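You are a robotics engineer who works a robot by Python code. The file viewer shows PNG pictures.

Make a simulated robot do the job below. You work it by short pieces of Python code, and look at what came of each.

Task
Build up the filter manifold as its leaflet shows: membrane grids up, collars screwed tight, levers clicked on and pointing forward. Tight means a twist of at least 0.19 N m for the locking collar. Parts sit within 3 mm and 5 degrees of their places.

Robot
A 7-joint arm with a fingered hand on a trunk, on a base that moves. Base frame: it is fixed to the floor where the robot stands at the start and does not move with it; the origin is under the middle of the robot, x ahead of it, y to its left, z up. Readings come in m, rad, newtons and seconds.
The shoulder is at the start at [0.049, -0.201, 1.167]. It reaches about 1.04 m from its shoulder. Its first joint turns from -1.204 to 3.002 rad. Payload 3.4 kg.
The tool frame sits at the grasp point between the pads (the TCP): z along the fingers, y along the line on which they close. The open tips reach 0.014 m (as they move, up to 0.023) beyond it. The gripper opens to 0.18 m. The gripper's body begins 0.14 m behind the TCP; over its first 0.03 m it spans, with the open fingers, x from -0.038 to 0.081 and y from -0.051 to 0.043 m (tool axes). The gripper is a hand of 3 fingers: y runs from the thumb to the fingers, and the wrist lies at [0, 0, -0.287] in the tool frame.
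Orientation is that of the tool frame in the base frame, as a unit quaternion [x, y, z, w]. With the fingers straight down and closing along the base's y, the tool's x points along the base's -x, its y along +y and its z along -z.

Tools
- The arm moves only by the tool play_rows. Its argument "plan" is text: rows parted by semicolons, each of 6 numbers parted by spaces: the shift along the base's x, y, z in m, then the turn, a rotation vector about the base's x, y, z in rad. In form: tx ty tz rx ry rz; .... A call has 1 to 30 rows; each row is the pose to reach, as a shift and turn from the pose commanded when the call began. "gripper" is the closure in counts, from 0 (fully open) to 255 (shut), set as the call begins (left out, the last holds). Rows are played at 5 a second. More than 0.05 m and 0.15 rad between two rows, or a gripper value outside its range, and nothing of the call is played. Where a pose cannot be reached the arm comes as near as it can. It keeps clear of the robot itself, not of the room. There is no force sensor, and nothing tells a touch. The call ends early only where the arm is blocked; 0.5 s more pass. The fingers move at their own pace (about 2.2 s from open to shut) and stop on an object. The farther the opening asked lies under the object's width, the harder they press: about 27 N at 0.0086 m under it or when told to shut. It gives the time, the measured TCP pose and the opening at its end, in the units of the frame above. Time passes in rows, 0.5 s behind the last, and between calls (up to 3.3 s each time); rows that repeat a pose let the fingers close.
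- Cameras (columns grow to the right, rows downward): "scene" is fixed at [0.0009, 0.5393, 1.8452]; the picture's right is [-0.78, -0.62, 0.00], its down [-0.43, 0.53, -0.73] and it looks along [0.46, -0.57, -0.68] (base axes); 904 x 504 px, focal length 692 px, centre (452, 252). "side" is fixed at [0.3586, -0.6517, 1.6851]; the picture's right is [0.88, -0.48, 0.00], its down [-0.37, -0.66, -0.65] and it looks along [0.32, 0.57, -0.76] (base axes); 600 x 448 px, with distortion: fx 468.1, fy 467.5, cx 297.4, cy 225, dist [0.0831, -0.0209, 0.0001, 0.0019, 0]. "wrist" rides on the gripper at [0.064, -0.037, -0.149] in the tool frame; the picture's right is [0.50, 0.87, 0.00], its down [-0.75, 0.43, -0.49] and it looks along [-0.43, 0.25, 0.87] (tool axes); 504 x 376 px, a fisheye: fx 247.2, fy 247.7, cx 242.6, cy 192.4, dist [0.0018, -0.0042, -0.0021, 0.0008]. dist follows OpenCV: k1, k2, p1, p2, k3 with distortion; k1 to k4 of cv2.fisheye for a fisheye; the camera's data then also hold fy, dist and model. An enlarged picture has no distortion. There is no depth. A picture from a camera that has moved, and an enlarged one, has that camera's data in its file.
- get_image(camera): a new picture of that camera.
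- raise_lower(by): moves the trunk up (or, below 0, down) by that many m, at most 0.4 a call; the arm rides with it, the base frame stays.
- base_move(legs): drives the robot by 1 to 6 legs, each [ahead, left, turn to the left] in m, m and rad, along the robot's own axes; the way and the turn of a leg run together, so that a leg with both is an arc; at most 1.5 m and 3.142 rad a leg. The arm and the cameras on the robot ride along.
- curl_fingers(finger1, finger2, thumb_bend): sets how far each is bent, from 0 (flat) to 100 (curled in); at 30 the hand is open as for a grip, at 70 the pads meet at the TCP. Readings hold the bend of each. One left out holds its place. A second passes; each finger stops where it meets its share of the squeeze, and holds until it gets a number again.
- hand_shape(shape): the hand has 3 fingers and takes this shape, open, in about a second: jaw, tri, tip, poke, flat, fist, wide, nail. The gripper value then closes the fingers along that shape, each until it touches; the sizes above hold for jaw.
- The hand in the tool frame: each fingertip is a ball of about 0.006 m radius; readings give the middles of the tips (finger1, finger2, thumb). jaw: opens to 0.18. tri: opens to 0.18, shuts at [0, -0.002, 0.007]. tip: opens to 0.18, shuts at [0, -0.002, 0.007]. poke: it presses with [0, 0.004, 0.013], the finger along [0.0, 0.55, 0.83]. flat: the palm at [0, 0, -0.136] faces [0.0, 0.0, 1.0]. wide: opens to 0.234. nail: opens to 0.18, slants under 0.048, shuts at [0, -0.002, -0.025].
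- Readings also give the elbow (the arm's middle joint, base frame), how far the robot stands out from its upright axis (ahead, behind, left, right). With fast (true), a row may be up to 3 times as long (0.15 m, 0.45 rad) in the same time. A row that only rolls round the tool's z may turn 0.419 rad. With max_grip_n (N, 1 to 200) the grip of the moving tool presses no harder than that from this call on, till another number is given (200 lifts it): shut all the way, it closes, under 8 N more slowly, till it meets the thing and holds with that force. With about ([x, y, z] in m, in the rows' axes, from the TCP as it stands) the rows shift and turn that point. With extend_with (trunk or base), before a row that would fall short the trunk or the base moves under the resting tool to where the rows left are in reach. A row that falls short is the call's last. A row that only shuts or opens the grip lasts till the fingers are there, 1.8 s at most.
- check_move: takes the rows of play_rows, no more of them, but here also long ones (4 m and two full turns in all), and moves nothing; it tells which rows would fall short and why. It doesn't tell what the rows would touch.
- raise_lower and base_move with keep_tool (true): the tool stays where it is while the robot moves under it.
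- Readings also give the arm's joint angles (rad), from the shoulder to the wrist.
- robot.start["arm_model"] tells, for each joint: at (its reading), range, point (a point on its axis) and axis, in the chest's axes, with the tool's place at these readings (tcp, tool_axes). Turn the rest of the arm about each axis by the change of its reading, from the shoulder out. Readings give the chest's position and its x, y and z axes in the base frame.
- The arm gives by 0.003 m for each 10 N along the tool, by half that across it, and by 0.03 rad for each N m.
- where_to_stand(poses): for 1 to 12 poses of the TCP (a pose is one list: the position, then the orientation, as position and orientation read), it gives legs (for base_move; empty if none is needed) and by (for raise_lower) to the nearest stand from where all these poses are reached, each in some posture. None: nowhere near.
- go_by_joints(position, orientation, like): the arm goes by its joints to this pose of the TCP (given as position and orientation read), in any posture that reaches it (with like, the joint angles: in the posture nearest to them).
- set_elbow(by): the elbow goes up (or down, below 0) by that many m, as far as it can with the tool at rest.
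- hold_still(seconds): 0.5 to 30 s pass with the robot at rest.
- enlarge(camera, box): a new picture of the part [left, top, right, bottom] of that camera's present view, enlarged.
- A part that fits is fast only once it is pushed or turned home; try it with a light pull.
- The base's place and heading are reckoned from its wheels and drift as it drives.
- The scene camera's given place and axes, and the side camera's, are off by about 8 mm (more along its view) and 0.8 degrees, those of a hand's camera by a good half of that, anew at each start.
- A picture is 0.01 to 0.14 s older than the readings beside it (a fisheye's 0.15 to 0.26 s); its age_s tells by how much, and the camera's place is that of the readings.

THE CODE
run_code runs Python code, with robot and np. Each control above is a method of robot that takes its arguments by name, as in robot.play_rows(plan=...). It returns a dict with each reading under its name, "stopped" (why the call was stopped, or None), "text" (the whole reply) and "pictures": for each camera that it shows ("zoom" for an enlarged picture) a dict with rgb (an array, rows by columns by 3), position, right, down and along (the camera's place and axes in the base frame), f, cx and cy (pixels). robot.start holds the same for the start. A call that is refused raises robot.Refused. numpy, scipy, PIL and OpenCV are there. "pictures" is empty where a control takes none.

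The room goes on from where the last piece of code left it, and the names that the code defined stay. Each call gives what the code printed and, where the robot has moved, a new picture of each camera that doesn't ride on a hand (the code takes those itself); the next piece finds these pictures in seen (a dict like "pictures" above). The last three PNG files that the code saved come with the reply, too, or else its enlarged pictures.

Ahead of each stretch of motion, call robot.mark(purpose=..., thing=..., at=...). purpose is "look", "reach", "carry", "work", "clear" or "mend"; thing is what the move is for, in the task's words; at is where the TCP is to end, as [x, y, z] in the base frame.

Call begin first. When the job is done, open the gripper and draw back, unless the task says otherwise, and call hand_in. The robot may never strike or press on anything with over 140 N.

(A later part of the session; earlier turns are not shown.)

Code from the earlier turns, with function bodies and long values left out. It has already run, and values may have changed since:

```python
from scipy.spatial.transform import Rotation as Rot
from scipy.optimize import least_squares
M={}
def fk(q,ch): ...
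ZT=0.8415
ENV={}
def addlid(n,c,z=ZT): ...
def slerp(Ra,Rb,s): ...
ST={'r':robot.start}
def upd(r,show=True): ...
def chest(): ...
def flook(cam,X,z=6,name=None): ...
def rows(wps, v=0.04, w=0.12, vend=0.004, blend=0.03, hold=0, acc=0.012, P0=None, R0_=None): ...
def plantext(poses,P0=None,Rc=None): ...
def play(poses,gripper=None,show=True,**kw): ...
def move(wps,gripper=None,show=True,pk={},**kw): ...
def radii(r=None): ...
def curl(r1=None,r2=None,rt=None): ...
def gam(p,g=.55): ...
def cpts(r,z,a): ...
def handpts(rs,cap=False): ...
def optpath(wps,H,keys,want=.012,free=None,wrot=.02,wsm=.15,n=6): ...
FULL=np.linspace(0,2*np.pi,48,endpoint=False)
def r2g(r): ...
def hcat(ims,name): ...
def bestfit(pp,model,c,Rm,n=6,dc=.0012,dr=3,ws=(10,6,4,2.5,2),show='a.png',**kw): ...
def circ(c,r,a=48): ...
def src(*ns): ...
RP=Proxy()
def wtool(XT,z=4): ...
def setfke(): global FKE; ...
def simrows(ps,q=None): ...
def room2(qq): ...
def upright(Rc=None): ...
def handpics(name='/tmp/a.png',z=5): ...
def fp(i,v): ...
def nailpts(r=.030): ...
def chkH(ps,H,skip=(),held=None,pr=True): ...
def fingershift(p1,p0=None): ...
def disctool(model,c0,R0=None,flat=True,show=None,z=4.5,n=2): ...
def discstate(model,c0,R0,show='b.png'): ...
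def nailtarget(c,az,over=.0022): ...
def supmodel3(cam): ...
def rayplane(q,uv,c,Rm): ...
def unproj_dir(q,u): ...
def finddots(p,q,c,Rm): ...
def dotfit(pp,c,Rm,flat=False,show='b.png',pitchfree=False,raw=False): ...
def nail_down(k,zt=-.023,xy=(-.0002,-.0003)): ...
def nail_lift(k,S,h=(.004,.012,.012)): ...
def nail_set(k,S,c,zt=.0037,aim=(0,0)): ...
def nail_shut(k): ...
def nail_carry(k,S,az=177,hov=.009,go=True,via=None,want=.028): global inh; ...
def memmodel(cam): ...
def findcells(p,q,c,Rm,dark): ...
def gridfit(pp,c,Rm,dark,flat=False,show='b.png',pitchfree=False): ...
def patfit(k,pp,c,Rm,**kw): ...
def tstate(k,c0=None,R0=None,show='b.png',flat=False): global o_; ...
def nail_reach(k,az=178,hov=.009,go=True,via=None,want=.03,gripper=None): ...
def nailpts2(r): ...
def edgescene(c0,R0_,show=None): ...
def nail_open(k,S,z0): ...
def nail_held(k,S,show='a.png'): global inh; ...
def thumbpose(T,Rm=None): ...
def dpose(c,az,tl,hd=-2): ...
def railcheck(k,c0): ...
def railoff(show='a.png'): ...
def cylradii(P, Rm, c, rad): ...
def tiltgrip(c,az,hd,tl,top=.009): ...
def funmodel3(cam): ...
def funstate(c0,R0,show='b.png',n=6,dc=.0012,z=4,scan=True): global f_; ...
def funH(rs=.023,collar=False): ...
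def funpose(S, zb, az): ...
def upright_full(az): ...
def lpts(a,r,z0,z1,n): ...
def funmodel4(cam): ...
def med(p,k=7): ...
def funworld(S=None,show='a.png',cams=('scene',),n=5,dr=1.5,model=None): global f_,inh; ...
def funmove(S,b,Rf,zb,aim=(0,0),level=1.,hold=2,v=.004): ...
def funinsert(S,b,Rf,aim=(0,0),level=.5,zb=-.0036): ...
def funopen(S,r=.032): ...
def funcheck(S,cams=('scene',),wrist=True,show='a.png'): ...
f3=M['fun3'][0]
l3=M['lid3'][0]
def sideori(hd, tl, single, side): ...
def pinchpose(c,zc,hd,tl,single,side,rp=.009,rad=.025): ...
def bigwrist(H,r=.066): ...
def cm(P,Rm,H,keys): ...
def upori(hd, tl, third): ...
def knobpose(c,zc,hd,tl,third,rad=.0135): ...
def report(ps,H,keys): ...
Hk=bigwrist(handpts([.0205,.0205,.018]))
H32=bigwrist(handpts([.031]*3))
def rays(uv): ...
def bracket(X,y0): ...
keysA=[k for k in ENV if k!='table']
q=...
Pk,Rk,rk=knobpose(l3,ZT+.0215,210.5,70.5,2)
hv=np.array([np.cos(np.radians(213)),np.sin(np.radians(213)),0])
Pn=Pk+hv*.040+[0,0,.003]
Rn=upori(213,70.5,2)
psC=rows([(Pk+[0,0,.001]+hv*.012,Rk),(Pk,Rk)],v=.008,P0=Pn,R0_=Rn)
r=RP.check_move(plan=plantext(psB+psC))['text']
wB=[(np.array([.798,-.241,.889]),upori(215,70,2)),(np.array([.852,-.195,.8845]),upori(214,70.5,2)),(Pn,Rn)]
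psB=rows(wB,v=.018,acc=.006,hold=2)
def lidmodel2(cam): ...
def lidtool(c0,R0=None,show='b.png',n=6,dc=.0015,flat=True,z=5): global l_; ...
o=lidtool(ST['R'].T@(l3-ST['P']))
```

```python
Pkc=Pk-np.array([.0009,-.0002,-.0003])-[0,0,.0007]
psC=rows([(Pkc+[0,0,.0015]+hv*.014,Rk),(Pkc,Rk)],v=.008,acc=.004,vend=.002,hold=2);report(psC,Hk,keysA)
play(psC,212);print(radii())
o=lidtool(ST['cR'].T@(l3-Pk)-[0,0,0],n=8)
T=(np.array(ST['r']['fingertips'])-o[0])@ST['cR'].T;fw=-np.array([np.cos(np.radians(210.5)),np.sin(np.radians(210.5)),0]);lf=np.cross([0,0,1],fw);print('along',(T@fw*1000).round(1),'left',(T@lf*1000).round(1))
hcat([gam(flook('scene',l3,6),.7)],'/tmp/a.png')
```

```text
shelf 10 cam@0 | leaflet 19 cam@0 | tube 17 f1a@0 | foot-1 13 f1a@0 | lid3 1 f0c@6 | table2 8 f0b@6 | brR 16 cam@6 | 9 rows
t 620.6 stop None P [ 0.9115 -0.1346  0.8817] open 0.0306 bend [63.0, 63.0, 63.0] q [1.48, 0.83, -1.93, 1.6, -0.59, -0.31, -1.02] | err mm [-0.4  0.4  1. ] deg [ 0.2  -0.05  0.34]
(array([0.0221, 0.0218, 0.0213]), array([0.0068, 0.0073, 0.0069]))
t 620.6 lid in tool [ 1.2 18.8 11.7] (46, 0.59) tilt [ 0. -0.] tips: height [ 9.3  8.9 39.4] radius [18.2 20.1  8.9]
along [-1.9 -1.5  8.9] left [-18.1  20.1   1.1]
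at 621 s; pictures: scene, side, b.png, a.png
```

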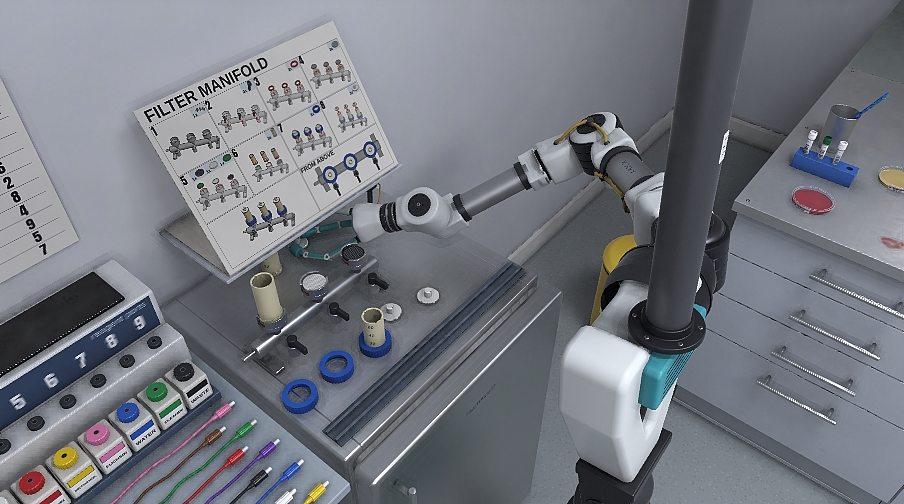

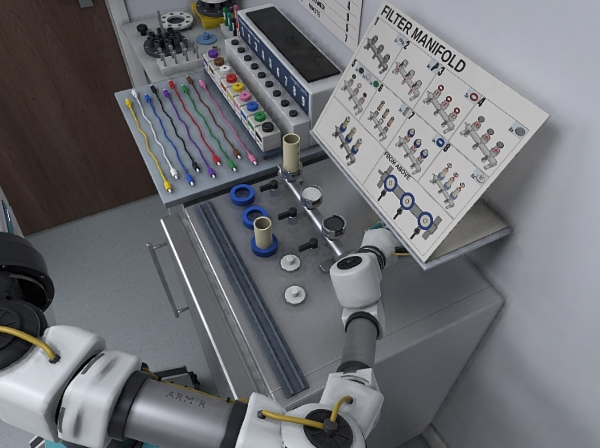

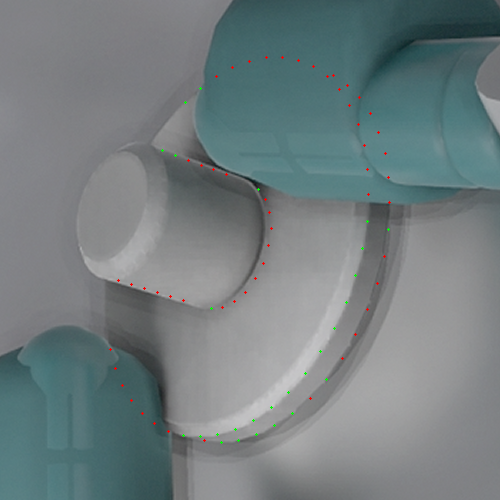

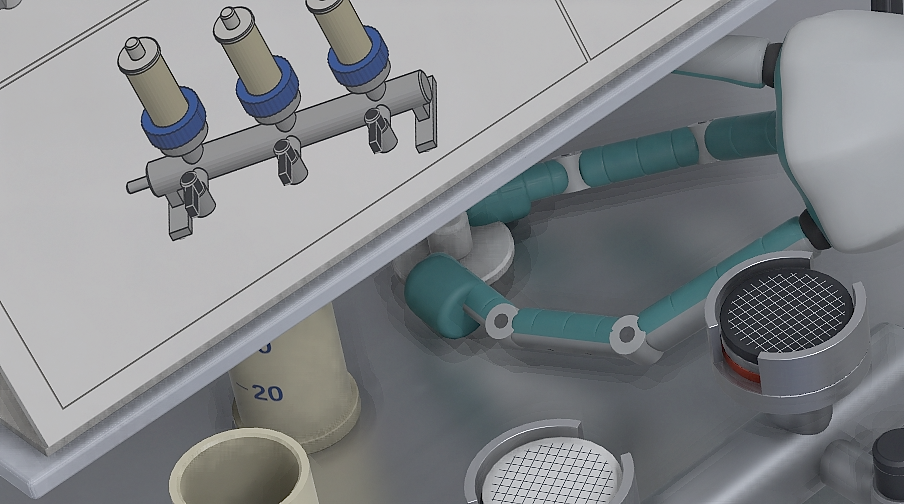

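```python
move([(ST['cP']+fw*.0006-lf*.0007+[0,0,-.002],ST['cR'])],v=.003,acc=.003,vend=.002)
curl(.0115,.0115,None)
o=lidtool(l_[0]+ST['cR'].T@np.array([0,0,.002]),n=6,dc=.001)
T=(np.array(ST['r']['fingertips'])-o[0])@ST['cR'].T;print('along',(T@fw*1000).round(1),'left',(T@lf*1000).round(1))
```

```text
t 621.6 stop None P [ 0.914  -0.1366  0.8798] open 0.0306 bend [63.0, 63.0, 63.0] q [1.48, 0.83, -1.92, 1.59, -0.6, -0.31, -1.02] | err mm [ 1.2 -1.3  1.1] deg [ 0.2  -0.05  0.34]
t 622.9 stop None P [ 0.914  -0.1363  0.8798] open 0.0144 bend [67.0, 67.0, 63.0] q [1.48, 0.83, -1.92, 1.59, -0.6, -0.31, -1.02] | err mm [ 1.2 -1.   1.1] deg [ 0.2  -0.05  0.34]
{'finger1': 67.8, 'finger2': 67.8} (array([0.0136, 0.0131, 0.0213]), array([0.0078, 0.0071, 0.0069]))
t 622.9 lid in tool [-4.6 22.1 21.8] (37, 0.68) tilt [0. 0.] tips: height [19.5 19.5 45.9] radius [18.4 11.   4.7]
along [-8.  -8.7  0.4] left [-16.6   6.7  -4.7]
at 623 s; pictures: scene, side, b.png
```

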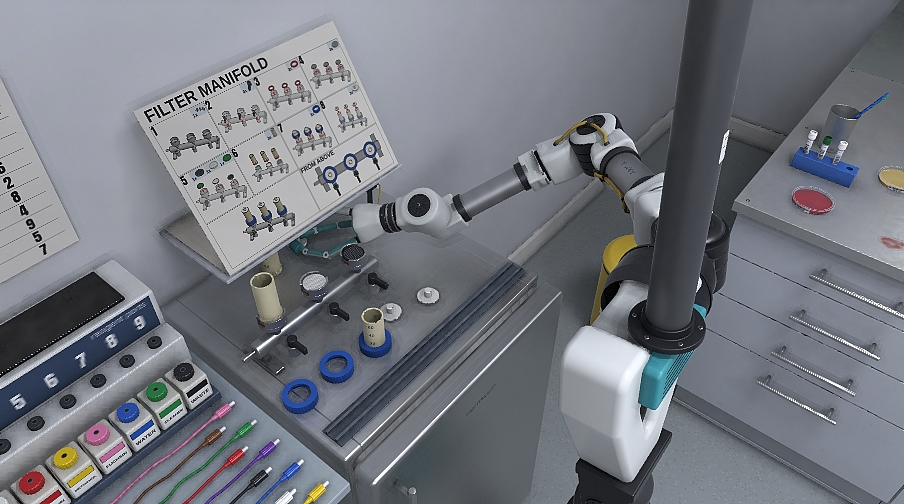

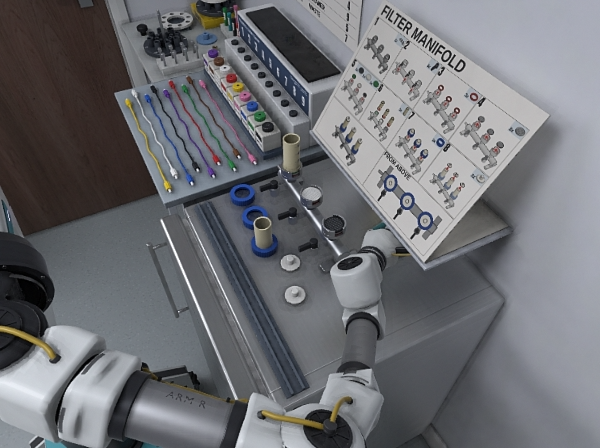

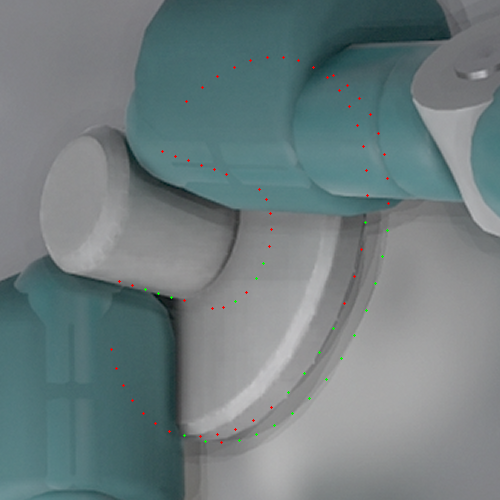

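```python
P0=ST['cP'].copy();R0_=ST['cR'].copy();zl=P0[2];lidrel=l3-P0
Re=upori(214,70.5,2);Pe=np.array([.712,-.333,zl])
w=[(P0+[-.002,-.0015,.003],R0_),(np.array([*Pn[:2],zl+.004]),Rn),(np.array([.85,-.195,zl+.004]),Re),(np.array([.79,-.26,zl+.005]),Re),(Pe+[.004,.004,.005],Re),(Pe+[0,0,.0003],Re)]
Hp=bigwrist(handpts([.0134,.0134,.0213]));hl=(np.r_[circ(R0_.T@lidrel*0+np.zeros(3),.017,12)@R0_+R0_.T@(lidrel-[0,0,.004])],np.ones(12)*.0045)
Hp=(np.r_[Hp[0],hl[0]],np.r_[Hp[1],hl[1]],Hp[2]+['held']*12)
ps_=rows(w,v=.024,acc=.005,vend=.003,blend=.008,hold=1);report(ps_,Hp,[k for k in keysA if k!='lid3'])
r=RP.check_move(plan=plantext(ps_))['text'].split('\n')[0];print(r)
if r.startswith('every'):
    RP.mark(purpose='carry',thing='lid out from under the shelf',at=[float(v) for v in Pe]);play(ps_);print(radii())
    X=Pe+lidrel;hcat([gam(flook('scene',X,6),.7),gam(flook('side',X,6),.7)],'/tmp/a.png')
```

```text
shelf 12 cam@3 | leaflet 20 cam@3 | tube 18 f1a@3 | foot-1 12 f1a@3 | table2 2 held@16 | brR 16 cam@0 | 18 rows
every row is in reach
t 626.9 stop None P [ 0.7117 -0.334   0.8782] open 0.0149 bend [67.0, 67.0, 63.0] q [-0.24, 1.26, -0.12, 1.96, -0.82, 0.16, -1.28] | err mm [-0.3 -1.  -0.8] deg [-0.11  0.07 -0.15]
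(array([0.0136, 0.0131, 0.0213]), array([0.0078, 0.0071, 0.0069]))
at 627 s; pictures: scene, side, a.png
```

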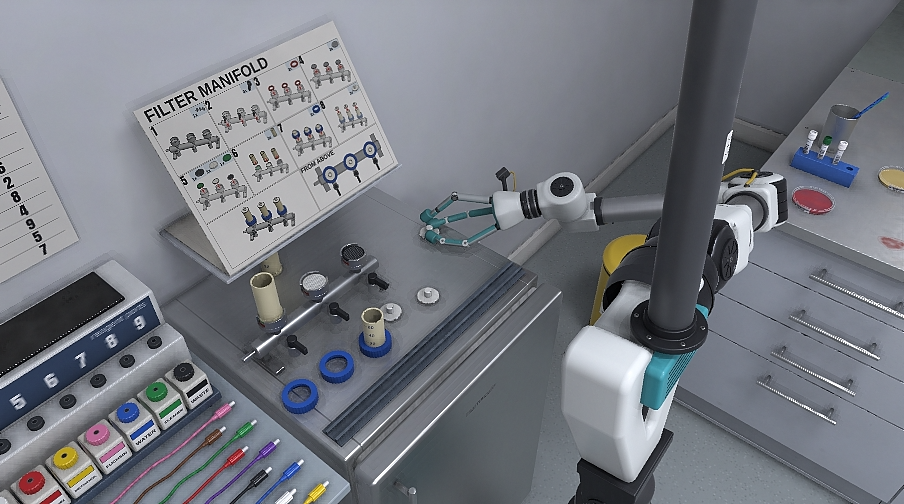

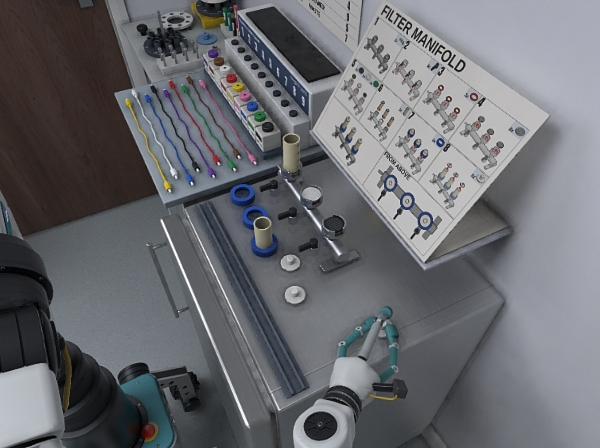

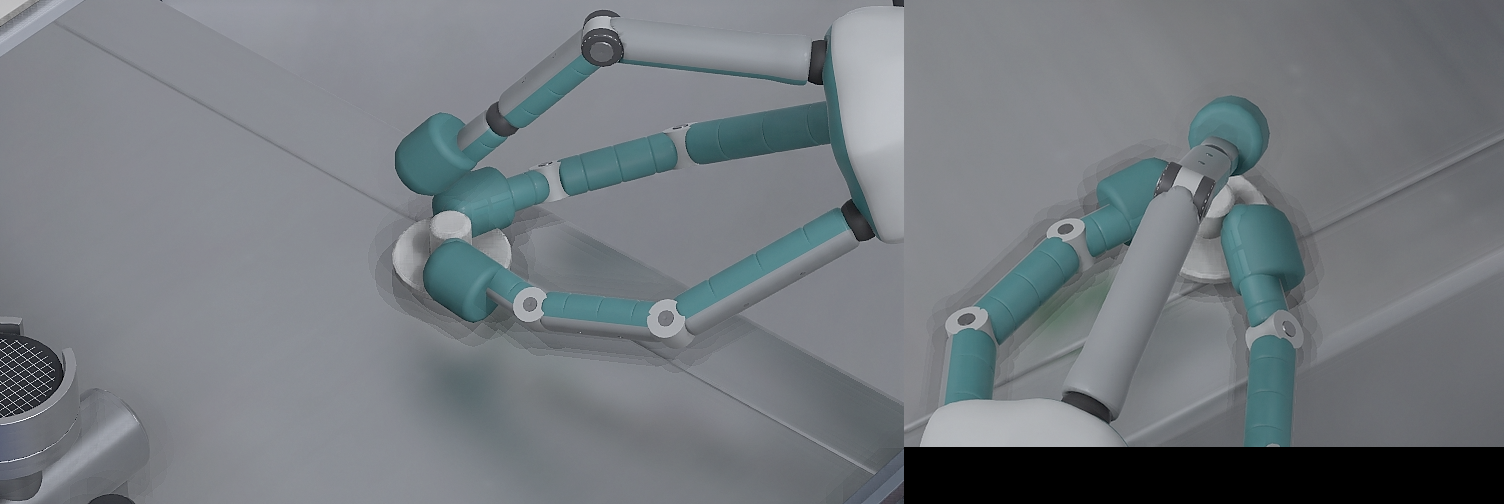

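```python
RP.mark(purpose='clear',thing='lid',at=[float(v) for v in ST['cP']]);curl(.019,.019,None)
X=Pe+lidrel;X[2]=l3[2]
def lidworld(X,cams=('scene','side'),show='a.png'):
    pp=[flook(k,X,6) for k in cams];o=bestfit(pp,lidmodel2,X,np.eye(3),n=6,dc=np.array([.0015,.0015,0]),dr=1e-4,ws=(10,6,4,2.5,2),rotprior=1e-4,posprior=np.array([.01,.01,1e-5]),show=show);print(o[0].round(4),((o[0]-X)*1000).round(1),o[2]);return o[0]
c=lidworld(X);M['lid3']=(c,.0214);addlid('lid3',c)
keysA=[k for k in ENV if k!='table']
Pf,Rf3,rsf=pinchpose(f3,.914,224,84,1,1,rp=.012);print(Pf,rsf,ST['r']['elbow'])
Hpre=bigwrist(handpts([.020,.050,.020]));report([(Pf,Rf3)],Hpre,keysA)
hv=np.array([np.cos(np.radians(224)),np.sin(np.radians(224)),0]);rt=np.array([-hv[1],hv[0],0]);print(rt)
Pp=Pf+hv*.215+rt*.04+[0,0,.012];Rp=sideori(224,80,1,1)
wD=[(Pp,Rp),(Pf+hv*.13+rt*.034+[0,0,.003],Rf3),(Pf+hv*.07+rt*.022,Rf3),(Pf+hv*.036+rt*.003,Rf3)]
wD=optpath(wD,Hpre,keysA,want=.016,free=[1,2],n=5,wrot=.1);print(np.round([p for p,_ in wD],3))
psD=rows(wD[1:],v=.018,acc=.006,hold=2,P0=Pp,R0_=Rp);report(psD,Hpre,keysA)
report(rows([(Pf,Rf3)],v=.008,P0=wD[-1][0],R0_=Rf3),Hpre,keysA)
P0=ST['cP'];wE=[(P0+[0,0,.02],ST['cR']),(Pp+[-.015,-.03,.004],slerp(ST['cR'],Rp,.75)),(Pp,Rp)]
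psE=rows(wE,v=.025,acc=.007);report(psE,bigwrist(handpts([.019,.019,.0213])),keysA)
print(RP.check_move(plan=plantext(psE+psD+[(Pf,Rf3)]))['text'])
```

```text
t 628.6 stop None P [ 0.714  -0.3339  0.88  ] open 0.0205 bend [64.0, 64.0, 63.0] q [-0.23, 1.25, -0.13, 1.96, -0.82, 0.16, -1.28] | err mm [ 2.  -0.9  1. ] deg [-0.14  0.02 -0.07]
{'finger1': 64.5, 'finger2': 64.5} (array([0.0185, 0.0194, 0.0213]), array([0.0065, 0.0078, 0.0069]))
[ 0.7164 -0.33    0.8602] [ 0.7  0.8 -0. ] (94, 0.79)
[ 0.9145 -0.0688  0.9148] [0.012 0.044 0.012] [0.1581, -0.6235, 1.0342]
shelf 19 f2a@0 | tube 25 palm@0 | cupR 20 palm@0 | fun3 4 f2c@0 | lid3 23 wrist2@0 | table2 11 f0a@0 | 1 rows
[ 0.6947 -0.7193  0.    ]
[[ 0.788 -0.247  0.927]
 [ 0.819 -0.209  0.912]
 [ 0.869 -0.161  0.918]
 [ 0.891 -0.096  0.915]]
shelf 11 f2a@1 | leaflet 23 f2a@2 | tube 16 f1b@4 | cupR 12 f1a@9 | fun3 21 f1c@13 | lid3 13 wrist2@11 | table2 11 f0a@13 | brR 28 f2a@4 | 16 rows
shelf 19 f2a@0 | tube 17 palm@0 | cupR 17 f1a@0 | fun3 4 f2c@5 | lid3 14 wrist2@0 | table2 11 f0a@0 | 6 rows
shelf 12 f2b@9 | leaflet 24 f2b@9 | lid3 3 f1c@0 | table2 13 f0b@0 | 10 rows
every row is in reach
fingertips at the last pose, as now bent (base frame): [[0.915, -0.055, 0.898], [0.896, -0.033, 0.915], [0.918, -0.053, 0.933]]
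at 629 s; pictures: scene, side, a.png
```

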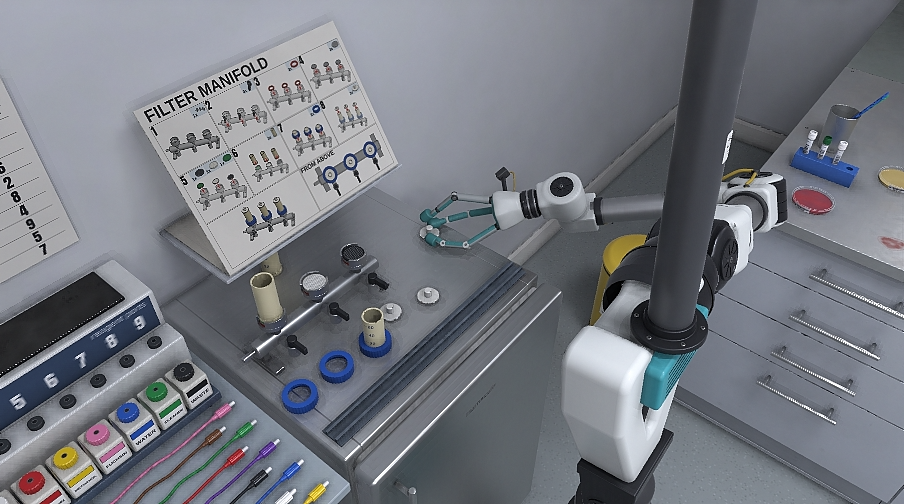

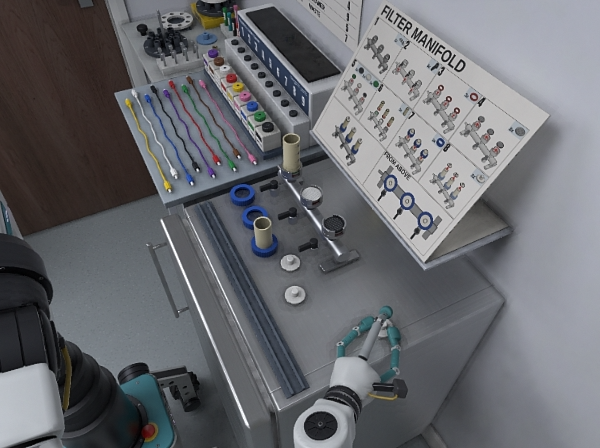

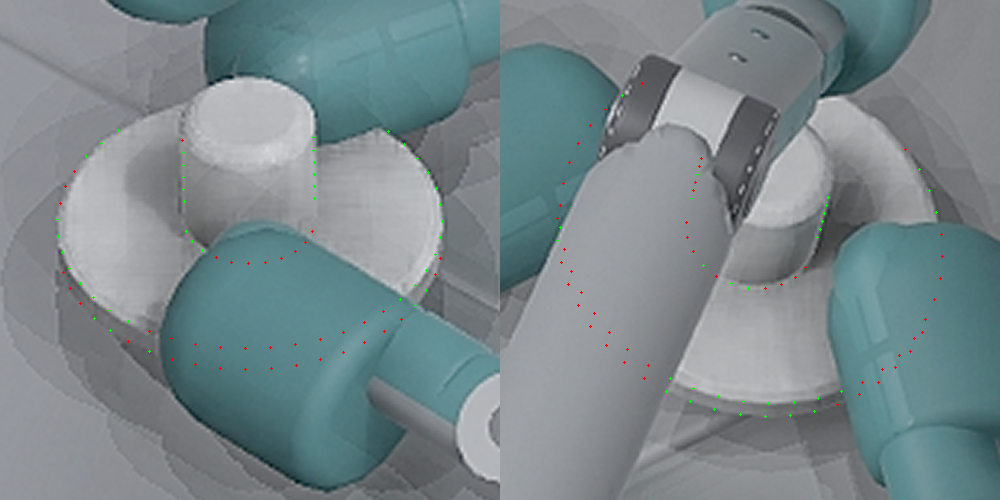

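```python
Pf,Rf3,rsf=pinchpose(f3,.9135,224,82.5,1,1,rp=.012)
Hnow=bigwrist(handpts([.019,.019,.0213]));Pn=Pf+hv*.036+rt*.002
w=[(P0+[0,0,.018],ST['cR']),(Pf+hv*.235+rt*.05+[0,0,.002],slerp(ST['cR'],Rf3,.8)),(Pf+hv*.15+rt*.032+[0,0,.001],Rf3),(Pf+hv*.075+rt*.02,Rf3),(Pn,Rf3)]
ps_=rows(w,v=.024,acc=.006,hold=2,blend=.02);report(ps_,Hnow,keysA);report([(Pn,Rf3),(Pf,Rf3)],Hpre,keysA)
r=RP.check_move(plan=plantext(ps_+[(Pf,Rf3)]))['text'].split('\n')[0];print(r)
setfke();q=None
for P,R_ in ps_[::3]+[(Pf,Rf3)]:
    q,e=simrows([(P,R_)],q);J=fk(q,chest())[2];print(q.round(2),round(e,4),J[3].round(2),J[5].round(2))
```

```text
shelf 13 f2a@8 | leaflet 23 f2a@8 | tube 18 palm@17 | cupR 18 f1a@17 | fun3 11 f1c@17 | lid3 3 f1c@0 | table2 12 f0b@0 | brR 27 f2a@9 | 20 rows
shelf 17 f2a@0 | leaflet 28 f2a@0 | tube 18 palm@0 | cupR 13 f1a@0 | fun3 4 f2c@1 | lid3 20 wrist2@0 | table2 13 f0a@0 | 2 rows
every row is in reach
[-0.25  1.26 -0.1   1.97 -0.82  0.15 -1.28] 0.0 [ 0.16 -0.62  1.04] [ 0.48 -0.48  0.98]
[ 0.03  1.22 -0.31  1.91 -0.78  0.22 -1.15] 0.0004 [ 0.19 -0.62  1.02] [ 0.52 -0.47  0.99]
[ 0.31  1.05 -0.51  1.77 -0.74  0.31 -1.01] 0.0003 [ 0.24 -0.58  0.97] [ 0.57 -0.45  0.97]
[ 0.51  0.92 -0.69  1.68 -0.78  0.27 -0.92] 0.0003 [ 0.29 -0.55  0.94] [ 0.62 -0.39  0.96]
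[ 0.69  0.81 -0.85  1.57 -0.84  0.22 -0.85] 0.0003 [ 0.35 -0.52  0.94] [ 0.66 -0.34  0.95]
[ 0.79  0.74 -0.96  1.51 -0.87  0.16 -0.81] 0.0002 [ 0.38 -0.5   0.94] [ 0.68 -0.3   0.95]
[ 0.82  0.72 -0.99  1.5  -0.87  0.15 -0.79] 0.0001 [ 0.39 -0.49  0.94] [ 0.68 -0.29  0.95]
[ 0.88  0.64 -1.03  1.41 -0.88  0.15 -0.79] 0.0001 [ 0.41 -0.46  0.94] [ 0.71 -0.26  0.95]
at 629 s; pictures: scene, side
```

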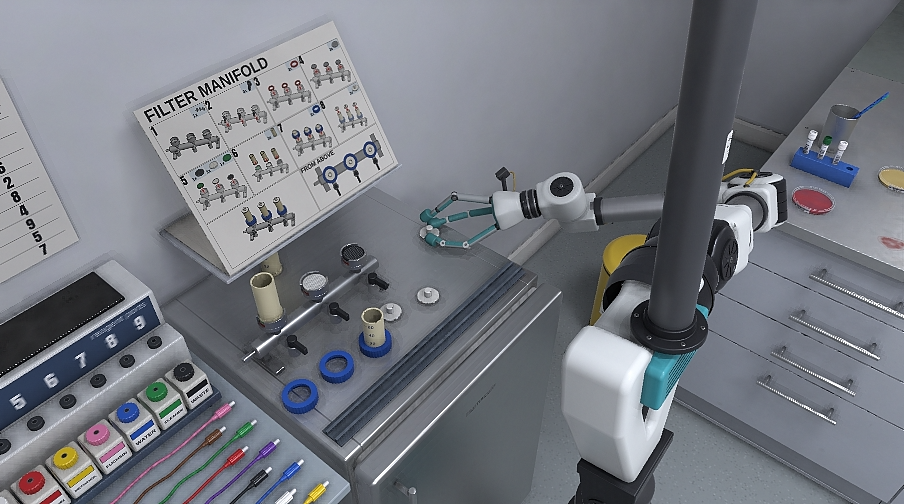

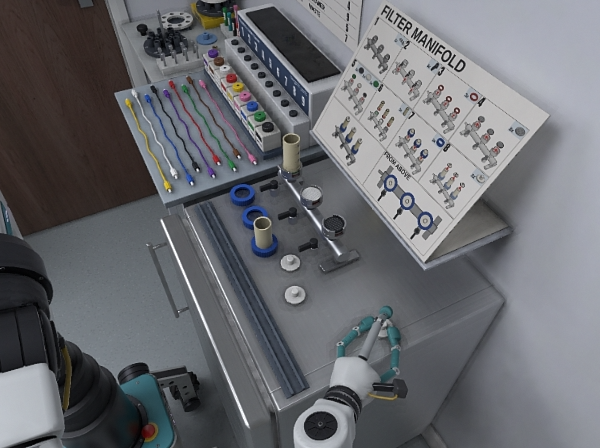

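```python
Pp=Pf+hv*.235+rt*.05+[0,0,.004];Rp=sideori(224,80,1,1)
w=[(P0+[0,0,.02],ST['cR']),(Pp,Rp)]
ps_=rows(w,v=.024,acc=.006,blend=.012);report(ps_,Hnow,keysA)
RP.mark(purpose='reach',thing='funnel under the shelf',at=[float(v) for v in Pf]);play(ps_);print(ST['r']['elbow'])
r=upd(RP.set_elbow(by=float(1.17-ST['r']['elbow'][2])));print(r['elbow'],[l for l in r['text'].split('\n') if not l.split(':')[0] in r])
```

```text
shelf 22 f2b@9 | lid3 3 f1c@0 | table2 12 f0b@0 | 10 rows
t 631.1 stop None P [ 0.7812 -0.2687  0.9173] open 0.021 bend [64.0, 64.0, 63.0] q [0.31, 1.08, -0.51, 1.76, -0.65, 0.34, -0.99] | err mm [ 1.  -0.7 -1.1] deg [ 0.1   0.19 -0.14]
[0.2375, -0.5883, 0.9755]
t 633.9 stop None P [ 0.7826 -0.2702  0.9191] open 0.021 bend [64.0, 64.0, 63.0] q [1.14, 1.34, -1.52, 2.06, 1.31, 0.17, -2.69] | err mm [ 2.4 -2.2  0.7] deg [ 0.02  0.13 -0.01]
[0.2753, -0.6239, 1.1068] []
at 634 s; pictures: scene, side
```

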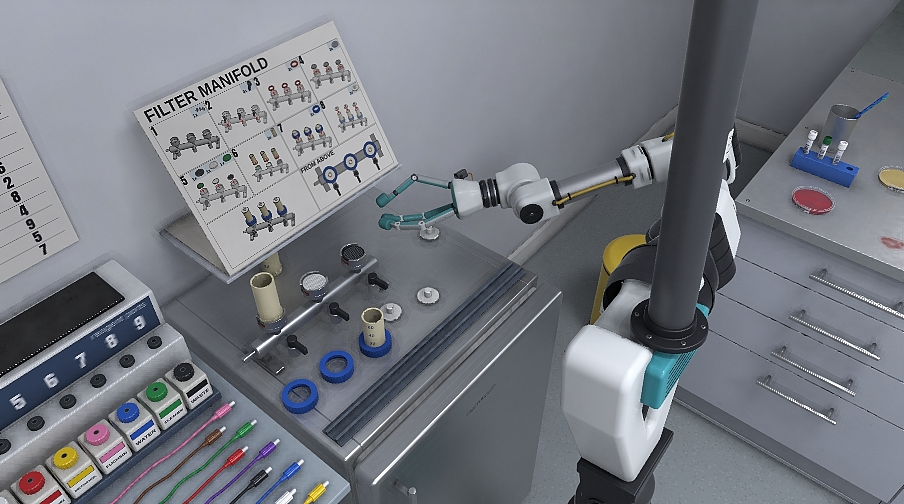

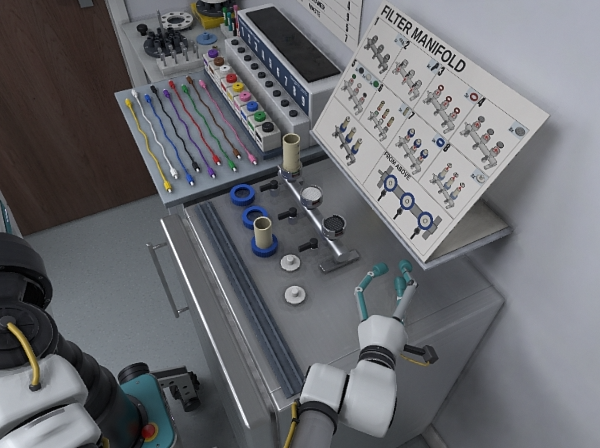

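```python
setfke()
def ikel(P,Rm,ez,q0):
    ch=chest();P=P-FKE[0];Rm=FKE[1].T@Rm
    def f(q):
        p,r,J=fk(q,ch);return np.r_[(p-P)*10,Rot.from_matrix(r@Rm.T).as_rotvec()*3,(J[3][2]-ez)*3,.002*(q-q0)]
    s=least_squares(f,q0);return s.x,np.linalg.norm(f(s.x)[:7])
qn=np.array(ST['r']['joint angles'])
PR,RR,_=pinchpose(M['cupR'][0],.9477+.0636,224,82.5,1,1,rp=.012)
for nm,(P,R_) in (('pre',(Pp,Rp)),('mid',(Pf+hv*.11+rt*.026,Rf3)),('fun',(Pf,Rf3)),('cupR',(PR,RR))):
    q=np.array([.31,1.08,-.51,1.76,-.65,.34,-.99]);print(nm)
    for ez in np.arange(.92,1.21,.02):
        q,e=ikel(P,R_,ez,q)
        if round(ez*100)%4==0: print('  %.2f'%ez,q.round(2),round(e,3),fk(q,chest())[2][3].round(2))
wF=[(Pf+hv*.15+rt*.032+[0,0,.001],Rf3),(Pf+hv*.075+rt*.02,Rf3),(Pn,Rf3)]
print(RP.check_move(plan=plantext(rows(wF,v=.02)+[(Pf,Rf3)]))['text'])
```

```text
pre
  0.92 [ 0.22  0.89 -0.23  1.71 -1.07  0.54 -0.7 ] 0.0 [ 0.23 -0.55  0.92]
  0.96 [ 0.27  1.02 -0.43  1.75 -0.78  0.39 -0.9 ] 0.0 [ 0.24 -0.58  0.96]
  1.00 [ 0.36  1.15 -0.66  1.82 -0.34  0.26 -1.26] 0.0 [ 0.24 -0.6   1.  ]
  1.04 [ 0.53  1.25 -0.91  1.96  0.35  0.15 -1.88] 0.0 [ 0.25 -0.61  1.04]
  1.08 [ 0.83  1.32 -1.19  2.06  1.12  0.12 -2.56] 0.0 [ 0.26 -0.62  1.08]
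  1.12 [ 1.33  1.35 -1.71  2.08  1.43  0.2  -2.78] 0.0 [ 0.28 -0.62  1.12]
  1.16 [ 1.8   1.3  -2.25  2.08  1.54  0.33 -2.83] 0.0 [ 0.3  -0.62  1.16]
  1.20 [ 2.07  1.19 -2.6   2.08  1.61  0.47 -2.82] 0.0 [ 0.33 -0.61  1.2 ]
mid
  0.92 [ 0.58  0.78 -0.66  1.57 -1.04  0.32 -0.72] 0.0 [ 0.33 -0.51  0.92]
  0.96 [ 0.71  0.9  -0.96  1.66 -0.42  0.13 -1.22] 0.0 [ 0.34 -0.54  0.96]
  1.00 [ 0.78  0.95 -1.07  1.81  0.37 -0.   -1.95] 0.069 [ 0.34 -0.55  0.98]
  1.04 [ 0.83  0.97 -1.12  1.83  0.54 -0.   -2.09] 0.17 [ 0.34 -0.56  0.99]
  1.08 [ 1.27  1.04 -1.45  1.87  2.49  0.08 -3.79] 0.0 [ 0.38 -0.57  1.08]
  1.12 [ 1.51  1.02 -1.83  1.92  2.08  0.27 -3.31] 0.0 [ 0.4  -0.57  1.12]
  1.16 [ 1.73  0.96 -2.13  1.92  2.    0.43 -3.14] 0.0 [ 0.42 -0.56  1.16]
  1.20 [ 1.89  0.86 -2.4   1.93  1.98  0.58 -3.02] 0.0 [ 0.44 -0.53  1.2 ]
fun
  0.92 [ 0.8   0.58 -0.83  1.37 -1.19  0.27 -0.59] 0.0 [ 0.4  -0.45  0.92]
  0.96 [ 0.93  0.68 -1.17  1.52 -0.19 -0.   -1.42] 0.01 [ 0.41 -0.47  0.96]
  1.00 [ 0.96  0.69 -1.21  1.52 -0.19 -0.   -1.38] 0.114 [ 0.42 -0.48  0.97]
  1.04 [ 1.    0.7  -1.25  1.52 -0.22 -0.   -1.32] 0.218 [ 0.42 -0.48  0.98]
  1.08 [ 1.04  0.72 -1.3   1.51 -0.3  -0.   -1.21] 0.321 [ 0.43 -0.49  0.99]
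  1.12 [ 1.57  0.71 -1.93  1.36 -1.87 -0.31  0.8 ] 0.0 [ 0.48 -0.48  1.12]
  1.16 [ 1.72  0.64 -2.22  1.35 -1.63 -0.47  0.73] 0.0 [ 0.5  -0.46  1.16]
  1.20 [ 1.85  0.53 -2.49  1.36 -1.44 -0.64  0.74] 0.0 [ 0.51 -0.43  1.2 ]
cupR
  0.92 [ 0.37  0.85 -0.27  2.05 -1.79  0.53  0.15] 0.0 [ 0.27 -0.54  0.92]
  0.96 [ 0.46  0.97 -0.42  2.05 -1.78  0.4   0.23] 0.0 [ 0.28 -0.57  0.96]
  1.00 [ 0.58  1.08 -0.6   2.05 -1.79  0.28  0.32] 0.0 [ 0.29 -0.59  1.  ]
  1.04 [ 0.76  1.16 -0.82  2.05 -1.85  0.18  0.46] 0.0 [ 0.3  -0.6   1.04]
  1.08 [ 1.02  1.22 -1.07  2.07 -2.09  0.13  0.8 ] 0.0 [ 0.31 -0.61  1.08]
  1.12 [ 1.33  1.25 -1.36  2.15 -2.62  0.16  1.43] 0.0 [ 0.32 -0.61  1.12]
  1.16 [ 1.68  1.24 -1.72  2.25 -3.14  0.25  2.03] 0.0 [ 0.33 -0.61  1.16]
  1.20 [ 1.98  1.19 -2.08  2.31 -3.48  0.35  2.43] 0.0 [ 0.34 -0.6   1.2 ]
every row is in reach
fingertips at the last pose, as now bent (base frame): [[0.915, -0.055, 0.897], [0.896, -0.032, 0.914], [0.918, -0.053, 0.932]]
at 634 s; pictures: scene, side
```

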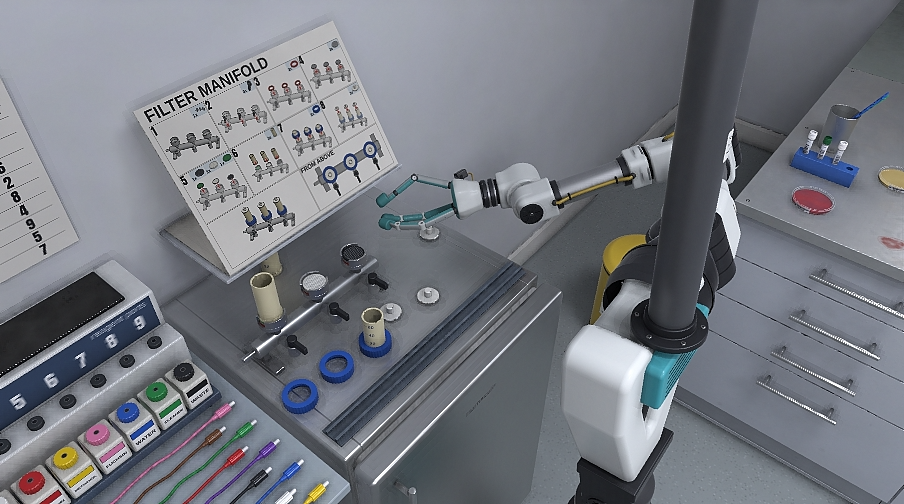

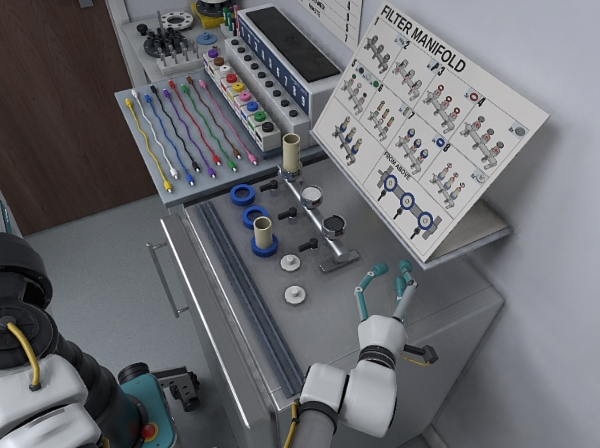

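```python
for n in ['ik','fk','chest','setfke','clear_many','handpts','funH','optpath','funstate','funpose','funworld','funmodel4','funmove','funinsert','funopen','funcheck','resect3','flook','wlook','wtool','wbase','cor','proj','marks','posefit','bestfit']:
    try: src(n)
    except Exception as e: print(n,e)
print({k:(np.array(v[0]).shape if isinstance(v,tuple) else np.array(v).shape) for k,v in ENV.items()})
print(RP.__class__, [a for a in dir(RP) if not a.startswith('__')])
```

```text
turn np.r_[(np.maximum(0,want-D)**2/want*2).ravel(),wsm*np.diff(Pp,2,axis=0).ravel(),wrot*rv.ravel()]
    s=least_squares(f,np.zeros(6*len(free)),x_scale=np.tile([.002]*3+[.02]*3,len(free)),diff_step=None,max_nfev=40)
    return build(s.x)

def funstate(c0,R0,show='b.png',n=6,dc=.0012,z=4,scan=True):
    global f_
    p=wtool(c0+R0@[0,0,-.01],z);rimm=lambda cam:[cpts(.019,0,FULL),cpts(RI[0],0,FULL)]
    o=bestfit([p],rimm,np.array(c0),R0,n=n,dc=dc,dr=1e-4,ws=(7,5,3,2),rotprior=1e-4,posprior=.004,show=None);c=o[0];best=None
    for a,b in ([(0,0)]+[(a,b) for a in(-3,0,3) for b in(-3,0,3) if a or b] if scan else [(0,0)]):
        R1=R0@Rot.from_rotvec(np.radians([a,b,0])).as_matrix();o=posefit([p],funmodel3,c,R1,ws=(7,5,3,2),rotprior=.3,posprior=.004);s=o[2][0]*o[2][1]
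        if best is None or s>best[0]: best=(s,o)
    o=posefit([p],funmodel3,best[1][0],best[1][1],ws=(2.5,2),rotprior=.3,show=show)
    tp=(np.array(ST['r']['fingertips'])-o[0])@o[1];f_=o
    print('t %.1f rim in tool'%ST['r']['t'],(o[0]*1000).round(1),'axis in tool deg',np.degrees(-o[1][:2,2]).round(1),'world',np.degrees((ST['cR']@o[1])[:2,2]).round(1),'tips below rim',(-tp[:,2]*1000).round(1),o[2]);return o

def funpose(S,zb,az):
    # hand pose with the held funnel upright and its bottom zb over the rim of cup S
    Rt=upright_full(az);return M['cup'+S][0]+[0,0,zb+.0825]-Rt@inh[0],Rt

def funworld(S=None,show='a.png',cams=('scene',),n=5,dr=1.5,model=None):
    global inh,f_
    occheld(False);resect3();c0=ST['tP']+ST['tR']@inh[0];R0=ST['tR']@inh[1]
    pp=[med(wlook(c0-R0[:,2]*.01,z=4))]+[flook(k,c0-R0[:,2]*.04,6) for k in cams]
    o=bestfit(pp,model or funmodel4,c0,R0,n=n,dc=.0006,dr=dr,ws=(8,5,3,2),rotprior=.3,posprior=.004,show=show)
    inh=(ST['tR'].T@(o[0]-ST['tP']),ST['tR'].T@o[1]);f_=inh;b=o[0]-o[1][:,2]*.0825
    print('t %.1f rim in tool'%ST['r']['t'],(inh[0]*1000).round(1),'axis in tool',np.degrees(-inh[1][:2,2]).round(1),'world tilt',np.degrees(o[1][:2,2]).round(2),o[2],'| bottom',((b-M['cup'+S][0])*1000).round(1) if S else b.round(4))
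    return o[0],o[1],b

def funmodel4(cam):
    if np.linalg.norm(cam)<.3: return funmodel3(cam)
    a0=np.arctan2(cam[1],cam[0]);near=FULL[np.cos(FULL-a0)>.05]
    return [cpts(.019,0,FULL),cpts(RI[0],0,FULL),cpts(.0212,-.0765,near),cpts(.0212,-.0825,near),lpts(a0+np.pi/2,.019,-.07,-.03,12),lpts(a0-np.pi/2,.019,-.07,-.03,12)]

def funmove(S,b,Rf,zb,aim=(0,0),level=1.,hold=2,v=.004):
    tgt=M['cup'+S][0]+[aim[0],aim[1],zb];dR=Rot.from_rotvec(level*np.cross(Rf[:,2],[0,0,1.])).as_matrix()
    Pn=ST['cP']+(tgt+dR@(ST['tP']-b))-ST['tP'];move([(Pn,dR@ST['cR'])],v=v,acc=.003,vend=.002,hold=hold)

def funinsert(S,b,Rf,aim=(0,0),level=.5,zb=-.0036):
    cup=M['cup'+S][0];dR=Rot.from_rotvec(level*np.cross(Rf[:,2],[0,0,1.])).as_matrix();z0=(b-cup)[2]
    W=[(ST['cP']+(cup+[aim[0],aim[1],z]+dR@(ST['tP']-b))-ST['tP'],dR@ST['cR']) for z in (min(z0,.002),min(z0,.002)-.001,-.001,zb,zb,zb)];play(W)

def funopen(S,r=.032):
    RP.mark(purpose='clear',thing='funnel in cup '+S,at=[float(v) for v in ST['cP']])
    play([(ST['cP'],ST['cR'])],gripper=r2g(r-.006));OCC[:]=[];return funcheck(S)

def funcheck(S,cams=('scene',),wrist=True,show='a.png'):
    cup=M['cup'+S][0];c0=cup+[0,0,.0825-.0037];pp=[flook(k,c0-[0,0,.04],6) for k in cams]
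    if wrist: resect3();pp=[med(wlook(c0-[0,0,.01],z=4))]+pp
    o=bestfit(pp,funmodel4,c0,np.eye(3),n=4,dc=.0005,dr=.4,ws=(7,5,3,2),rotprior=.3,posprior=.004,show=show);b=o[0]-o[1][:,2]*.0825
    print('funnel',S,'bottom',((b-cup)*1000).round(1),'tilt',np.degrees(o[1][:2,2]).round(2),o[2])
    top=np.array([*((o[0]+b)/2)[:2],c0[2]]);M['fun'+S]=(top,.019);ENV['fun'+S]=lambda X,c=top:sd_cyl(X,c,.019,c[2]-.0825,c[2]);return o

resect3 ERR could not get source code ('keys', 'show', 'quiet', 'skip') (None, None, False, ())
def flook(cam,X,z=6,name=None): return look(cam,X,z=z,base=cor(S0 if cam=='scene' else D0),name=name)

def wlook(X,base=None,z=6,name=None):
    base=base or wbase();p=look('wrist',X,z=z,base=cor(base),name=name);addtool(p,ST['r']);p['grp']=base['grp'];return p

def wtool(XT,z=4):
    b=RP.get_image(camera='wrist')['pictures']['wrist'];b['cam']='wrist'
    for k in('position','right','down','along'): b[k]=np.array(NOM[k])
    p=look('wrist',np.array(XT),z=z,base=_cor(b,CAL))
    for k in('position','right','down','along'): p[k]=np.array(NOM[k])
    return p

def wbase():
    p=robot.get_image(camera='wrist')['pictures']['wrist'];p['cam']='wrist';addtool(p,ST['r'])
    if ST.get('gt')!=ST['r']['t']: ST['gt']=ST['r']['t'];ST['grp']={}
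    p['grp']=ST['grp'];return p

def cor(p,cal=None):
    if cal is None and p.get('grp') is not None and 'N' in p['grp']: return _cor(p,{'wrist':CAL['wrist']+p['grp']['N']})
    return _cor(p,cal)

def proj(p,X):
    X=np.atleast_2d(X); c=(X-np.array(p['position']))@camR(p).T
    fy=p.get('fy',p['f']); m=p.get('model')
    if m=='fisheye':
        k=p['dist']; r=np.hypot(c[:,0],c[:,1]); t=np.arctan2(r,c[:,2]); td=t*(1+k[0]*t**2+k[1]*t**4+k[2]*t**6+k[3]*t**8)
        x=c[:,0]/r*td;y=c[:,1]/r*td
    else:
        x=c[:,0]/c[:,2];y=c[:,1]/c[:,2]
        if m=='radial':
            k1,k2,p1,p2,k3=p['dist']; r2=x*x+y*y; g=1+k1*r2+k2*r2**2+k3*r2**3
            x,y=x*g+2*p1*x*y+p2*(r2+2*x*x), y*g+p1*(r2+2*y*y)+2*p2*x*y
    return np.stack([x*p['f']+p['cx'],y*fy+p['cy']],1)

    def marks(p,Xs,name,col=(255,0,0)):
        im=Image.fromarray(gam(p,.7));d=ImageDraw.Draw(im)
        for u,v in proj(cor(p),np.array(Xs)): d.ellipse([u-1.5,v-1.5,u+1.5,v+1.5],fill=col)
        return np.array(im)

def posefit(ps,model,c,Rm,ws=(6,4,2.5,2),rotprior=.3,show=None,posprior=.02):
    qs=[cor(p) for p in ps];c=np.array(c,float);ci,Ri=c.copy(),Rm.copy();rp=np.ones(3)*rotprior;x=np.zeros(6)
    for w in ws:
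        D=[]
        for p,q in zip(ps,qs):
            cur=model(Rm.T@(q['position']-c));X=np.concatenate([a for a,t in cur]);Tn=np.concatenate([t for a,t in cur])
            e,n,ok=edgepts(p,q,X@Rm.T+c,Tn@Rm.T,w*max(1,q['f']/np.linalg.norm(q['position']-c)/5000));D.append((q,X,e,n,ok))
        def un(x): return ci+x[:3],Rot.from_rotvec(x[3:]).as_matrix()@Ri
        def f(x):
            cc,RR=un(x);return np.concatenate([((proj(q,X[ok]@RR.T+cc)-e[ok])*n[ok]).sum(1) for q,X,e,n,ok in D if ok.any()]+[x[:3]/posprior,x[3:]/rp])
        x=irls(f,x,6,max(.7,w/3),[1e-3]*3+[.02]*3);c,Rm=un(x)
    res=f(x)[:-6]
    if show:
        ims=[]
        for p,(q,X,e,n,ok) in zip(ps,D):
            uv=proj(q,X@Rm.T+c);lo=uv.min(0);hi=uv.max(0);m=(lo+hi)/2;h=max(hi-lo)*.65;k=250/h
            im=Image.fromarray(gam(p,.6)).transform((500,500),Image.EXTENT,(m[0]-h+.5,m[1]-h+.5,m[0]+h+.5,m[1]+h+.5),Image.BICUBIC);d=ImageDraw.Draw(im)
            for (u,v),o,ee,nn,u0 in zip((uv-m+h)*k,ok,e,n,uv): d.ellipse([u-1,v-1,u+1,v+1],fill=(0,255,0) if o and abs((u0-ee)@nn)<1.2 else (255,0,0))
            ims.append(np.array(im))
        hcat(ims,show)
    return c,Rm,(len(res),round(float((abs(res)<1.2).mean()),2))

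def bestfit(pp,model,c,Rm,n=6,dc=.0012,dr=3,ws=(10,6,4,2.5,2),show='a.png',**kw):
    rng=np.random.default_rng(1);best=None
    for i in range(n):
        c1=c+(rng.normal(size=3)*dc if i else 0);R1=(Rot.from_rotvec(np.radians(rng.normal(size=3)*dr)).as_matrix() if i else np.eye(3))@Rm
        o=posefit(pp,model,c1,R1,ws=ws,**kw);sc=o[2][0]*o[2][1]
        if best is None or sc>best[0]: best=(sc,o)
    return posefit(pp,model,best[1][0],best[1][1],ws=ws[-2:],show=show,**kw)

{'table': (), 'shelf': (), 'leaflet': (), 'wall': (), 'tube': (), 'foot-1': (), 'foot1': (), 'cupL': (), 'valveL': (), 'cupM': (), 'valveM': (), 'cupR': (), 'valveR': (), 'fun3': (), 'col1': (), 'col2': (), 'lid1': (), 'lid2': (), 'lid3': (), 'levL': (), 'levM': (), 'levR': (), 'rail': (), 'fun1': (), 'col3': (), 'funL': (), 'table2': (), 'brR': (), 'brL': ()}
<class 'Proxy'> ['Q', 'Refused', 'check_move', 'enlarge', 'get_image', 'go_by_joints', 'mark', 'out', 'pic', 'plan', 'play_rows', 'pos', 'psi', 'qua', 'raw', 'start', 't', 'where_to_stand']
at 634 s; pictures: none, as the robot has not moved
```

```python
from PIL import Image
for c in ('scene','side','wrist'):
    im=RP.get_image(camera=c)['pictures'][c]['rgb'];Image.fromarray(np.array(im).astype(np.uint8)).resize((int(im.shape[1]*1.6),int(im.shape[0]*1.6))).save('/tmp/v_%s.png'%c)
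```

```text
at 634 s; pictures: v_scene.png, v_side.png, v_wrist.png
```

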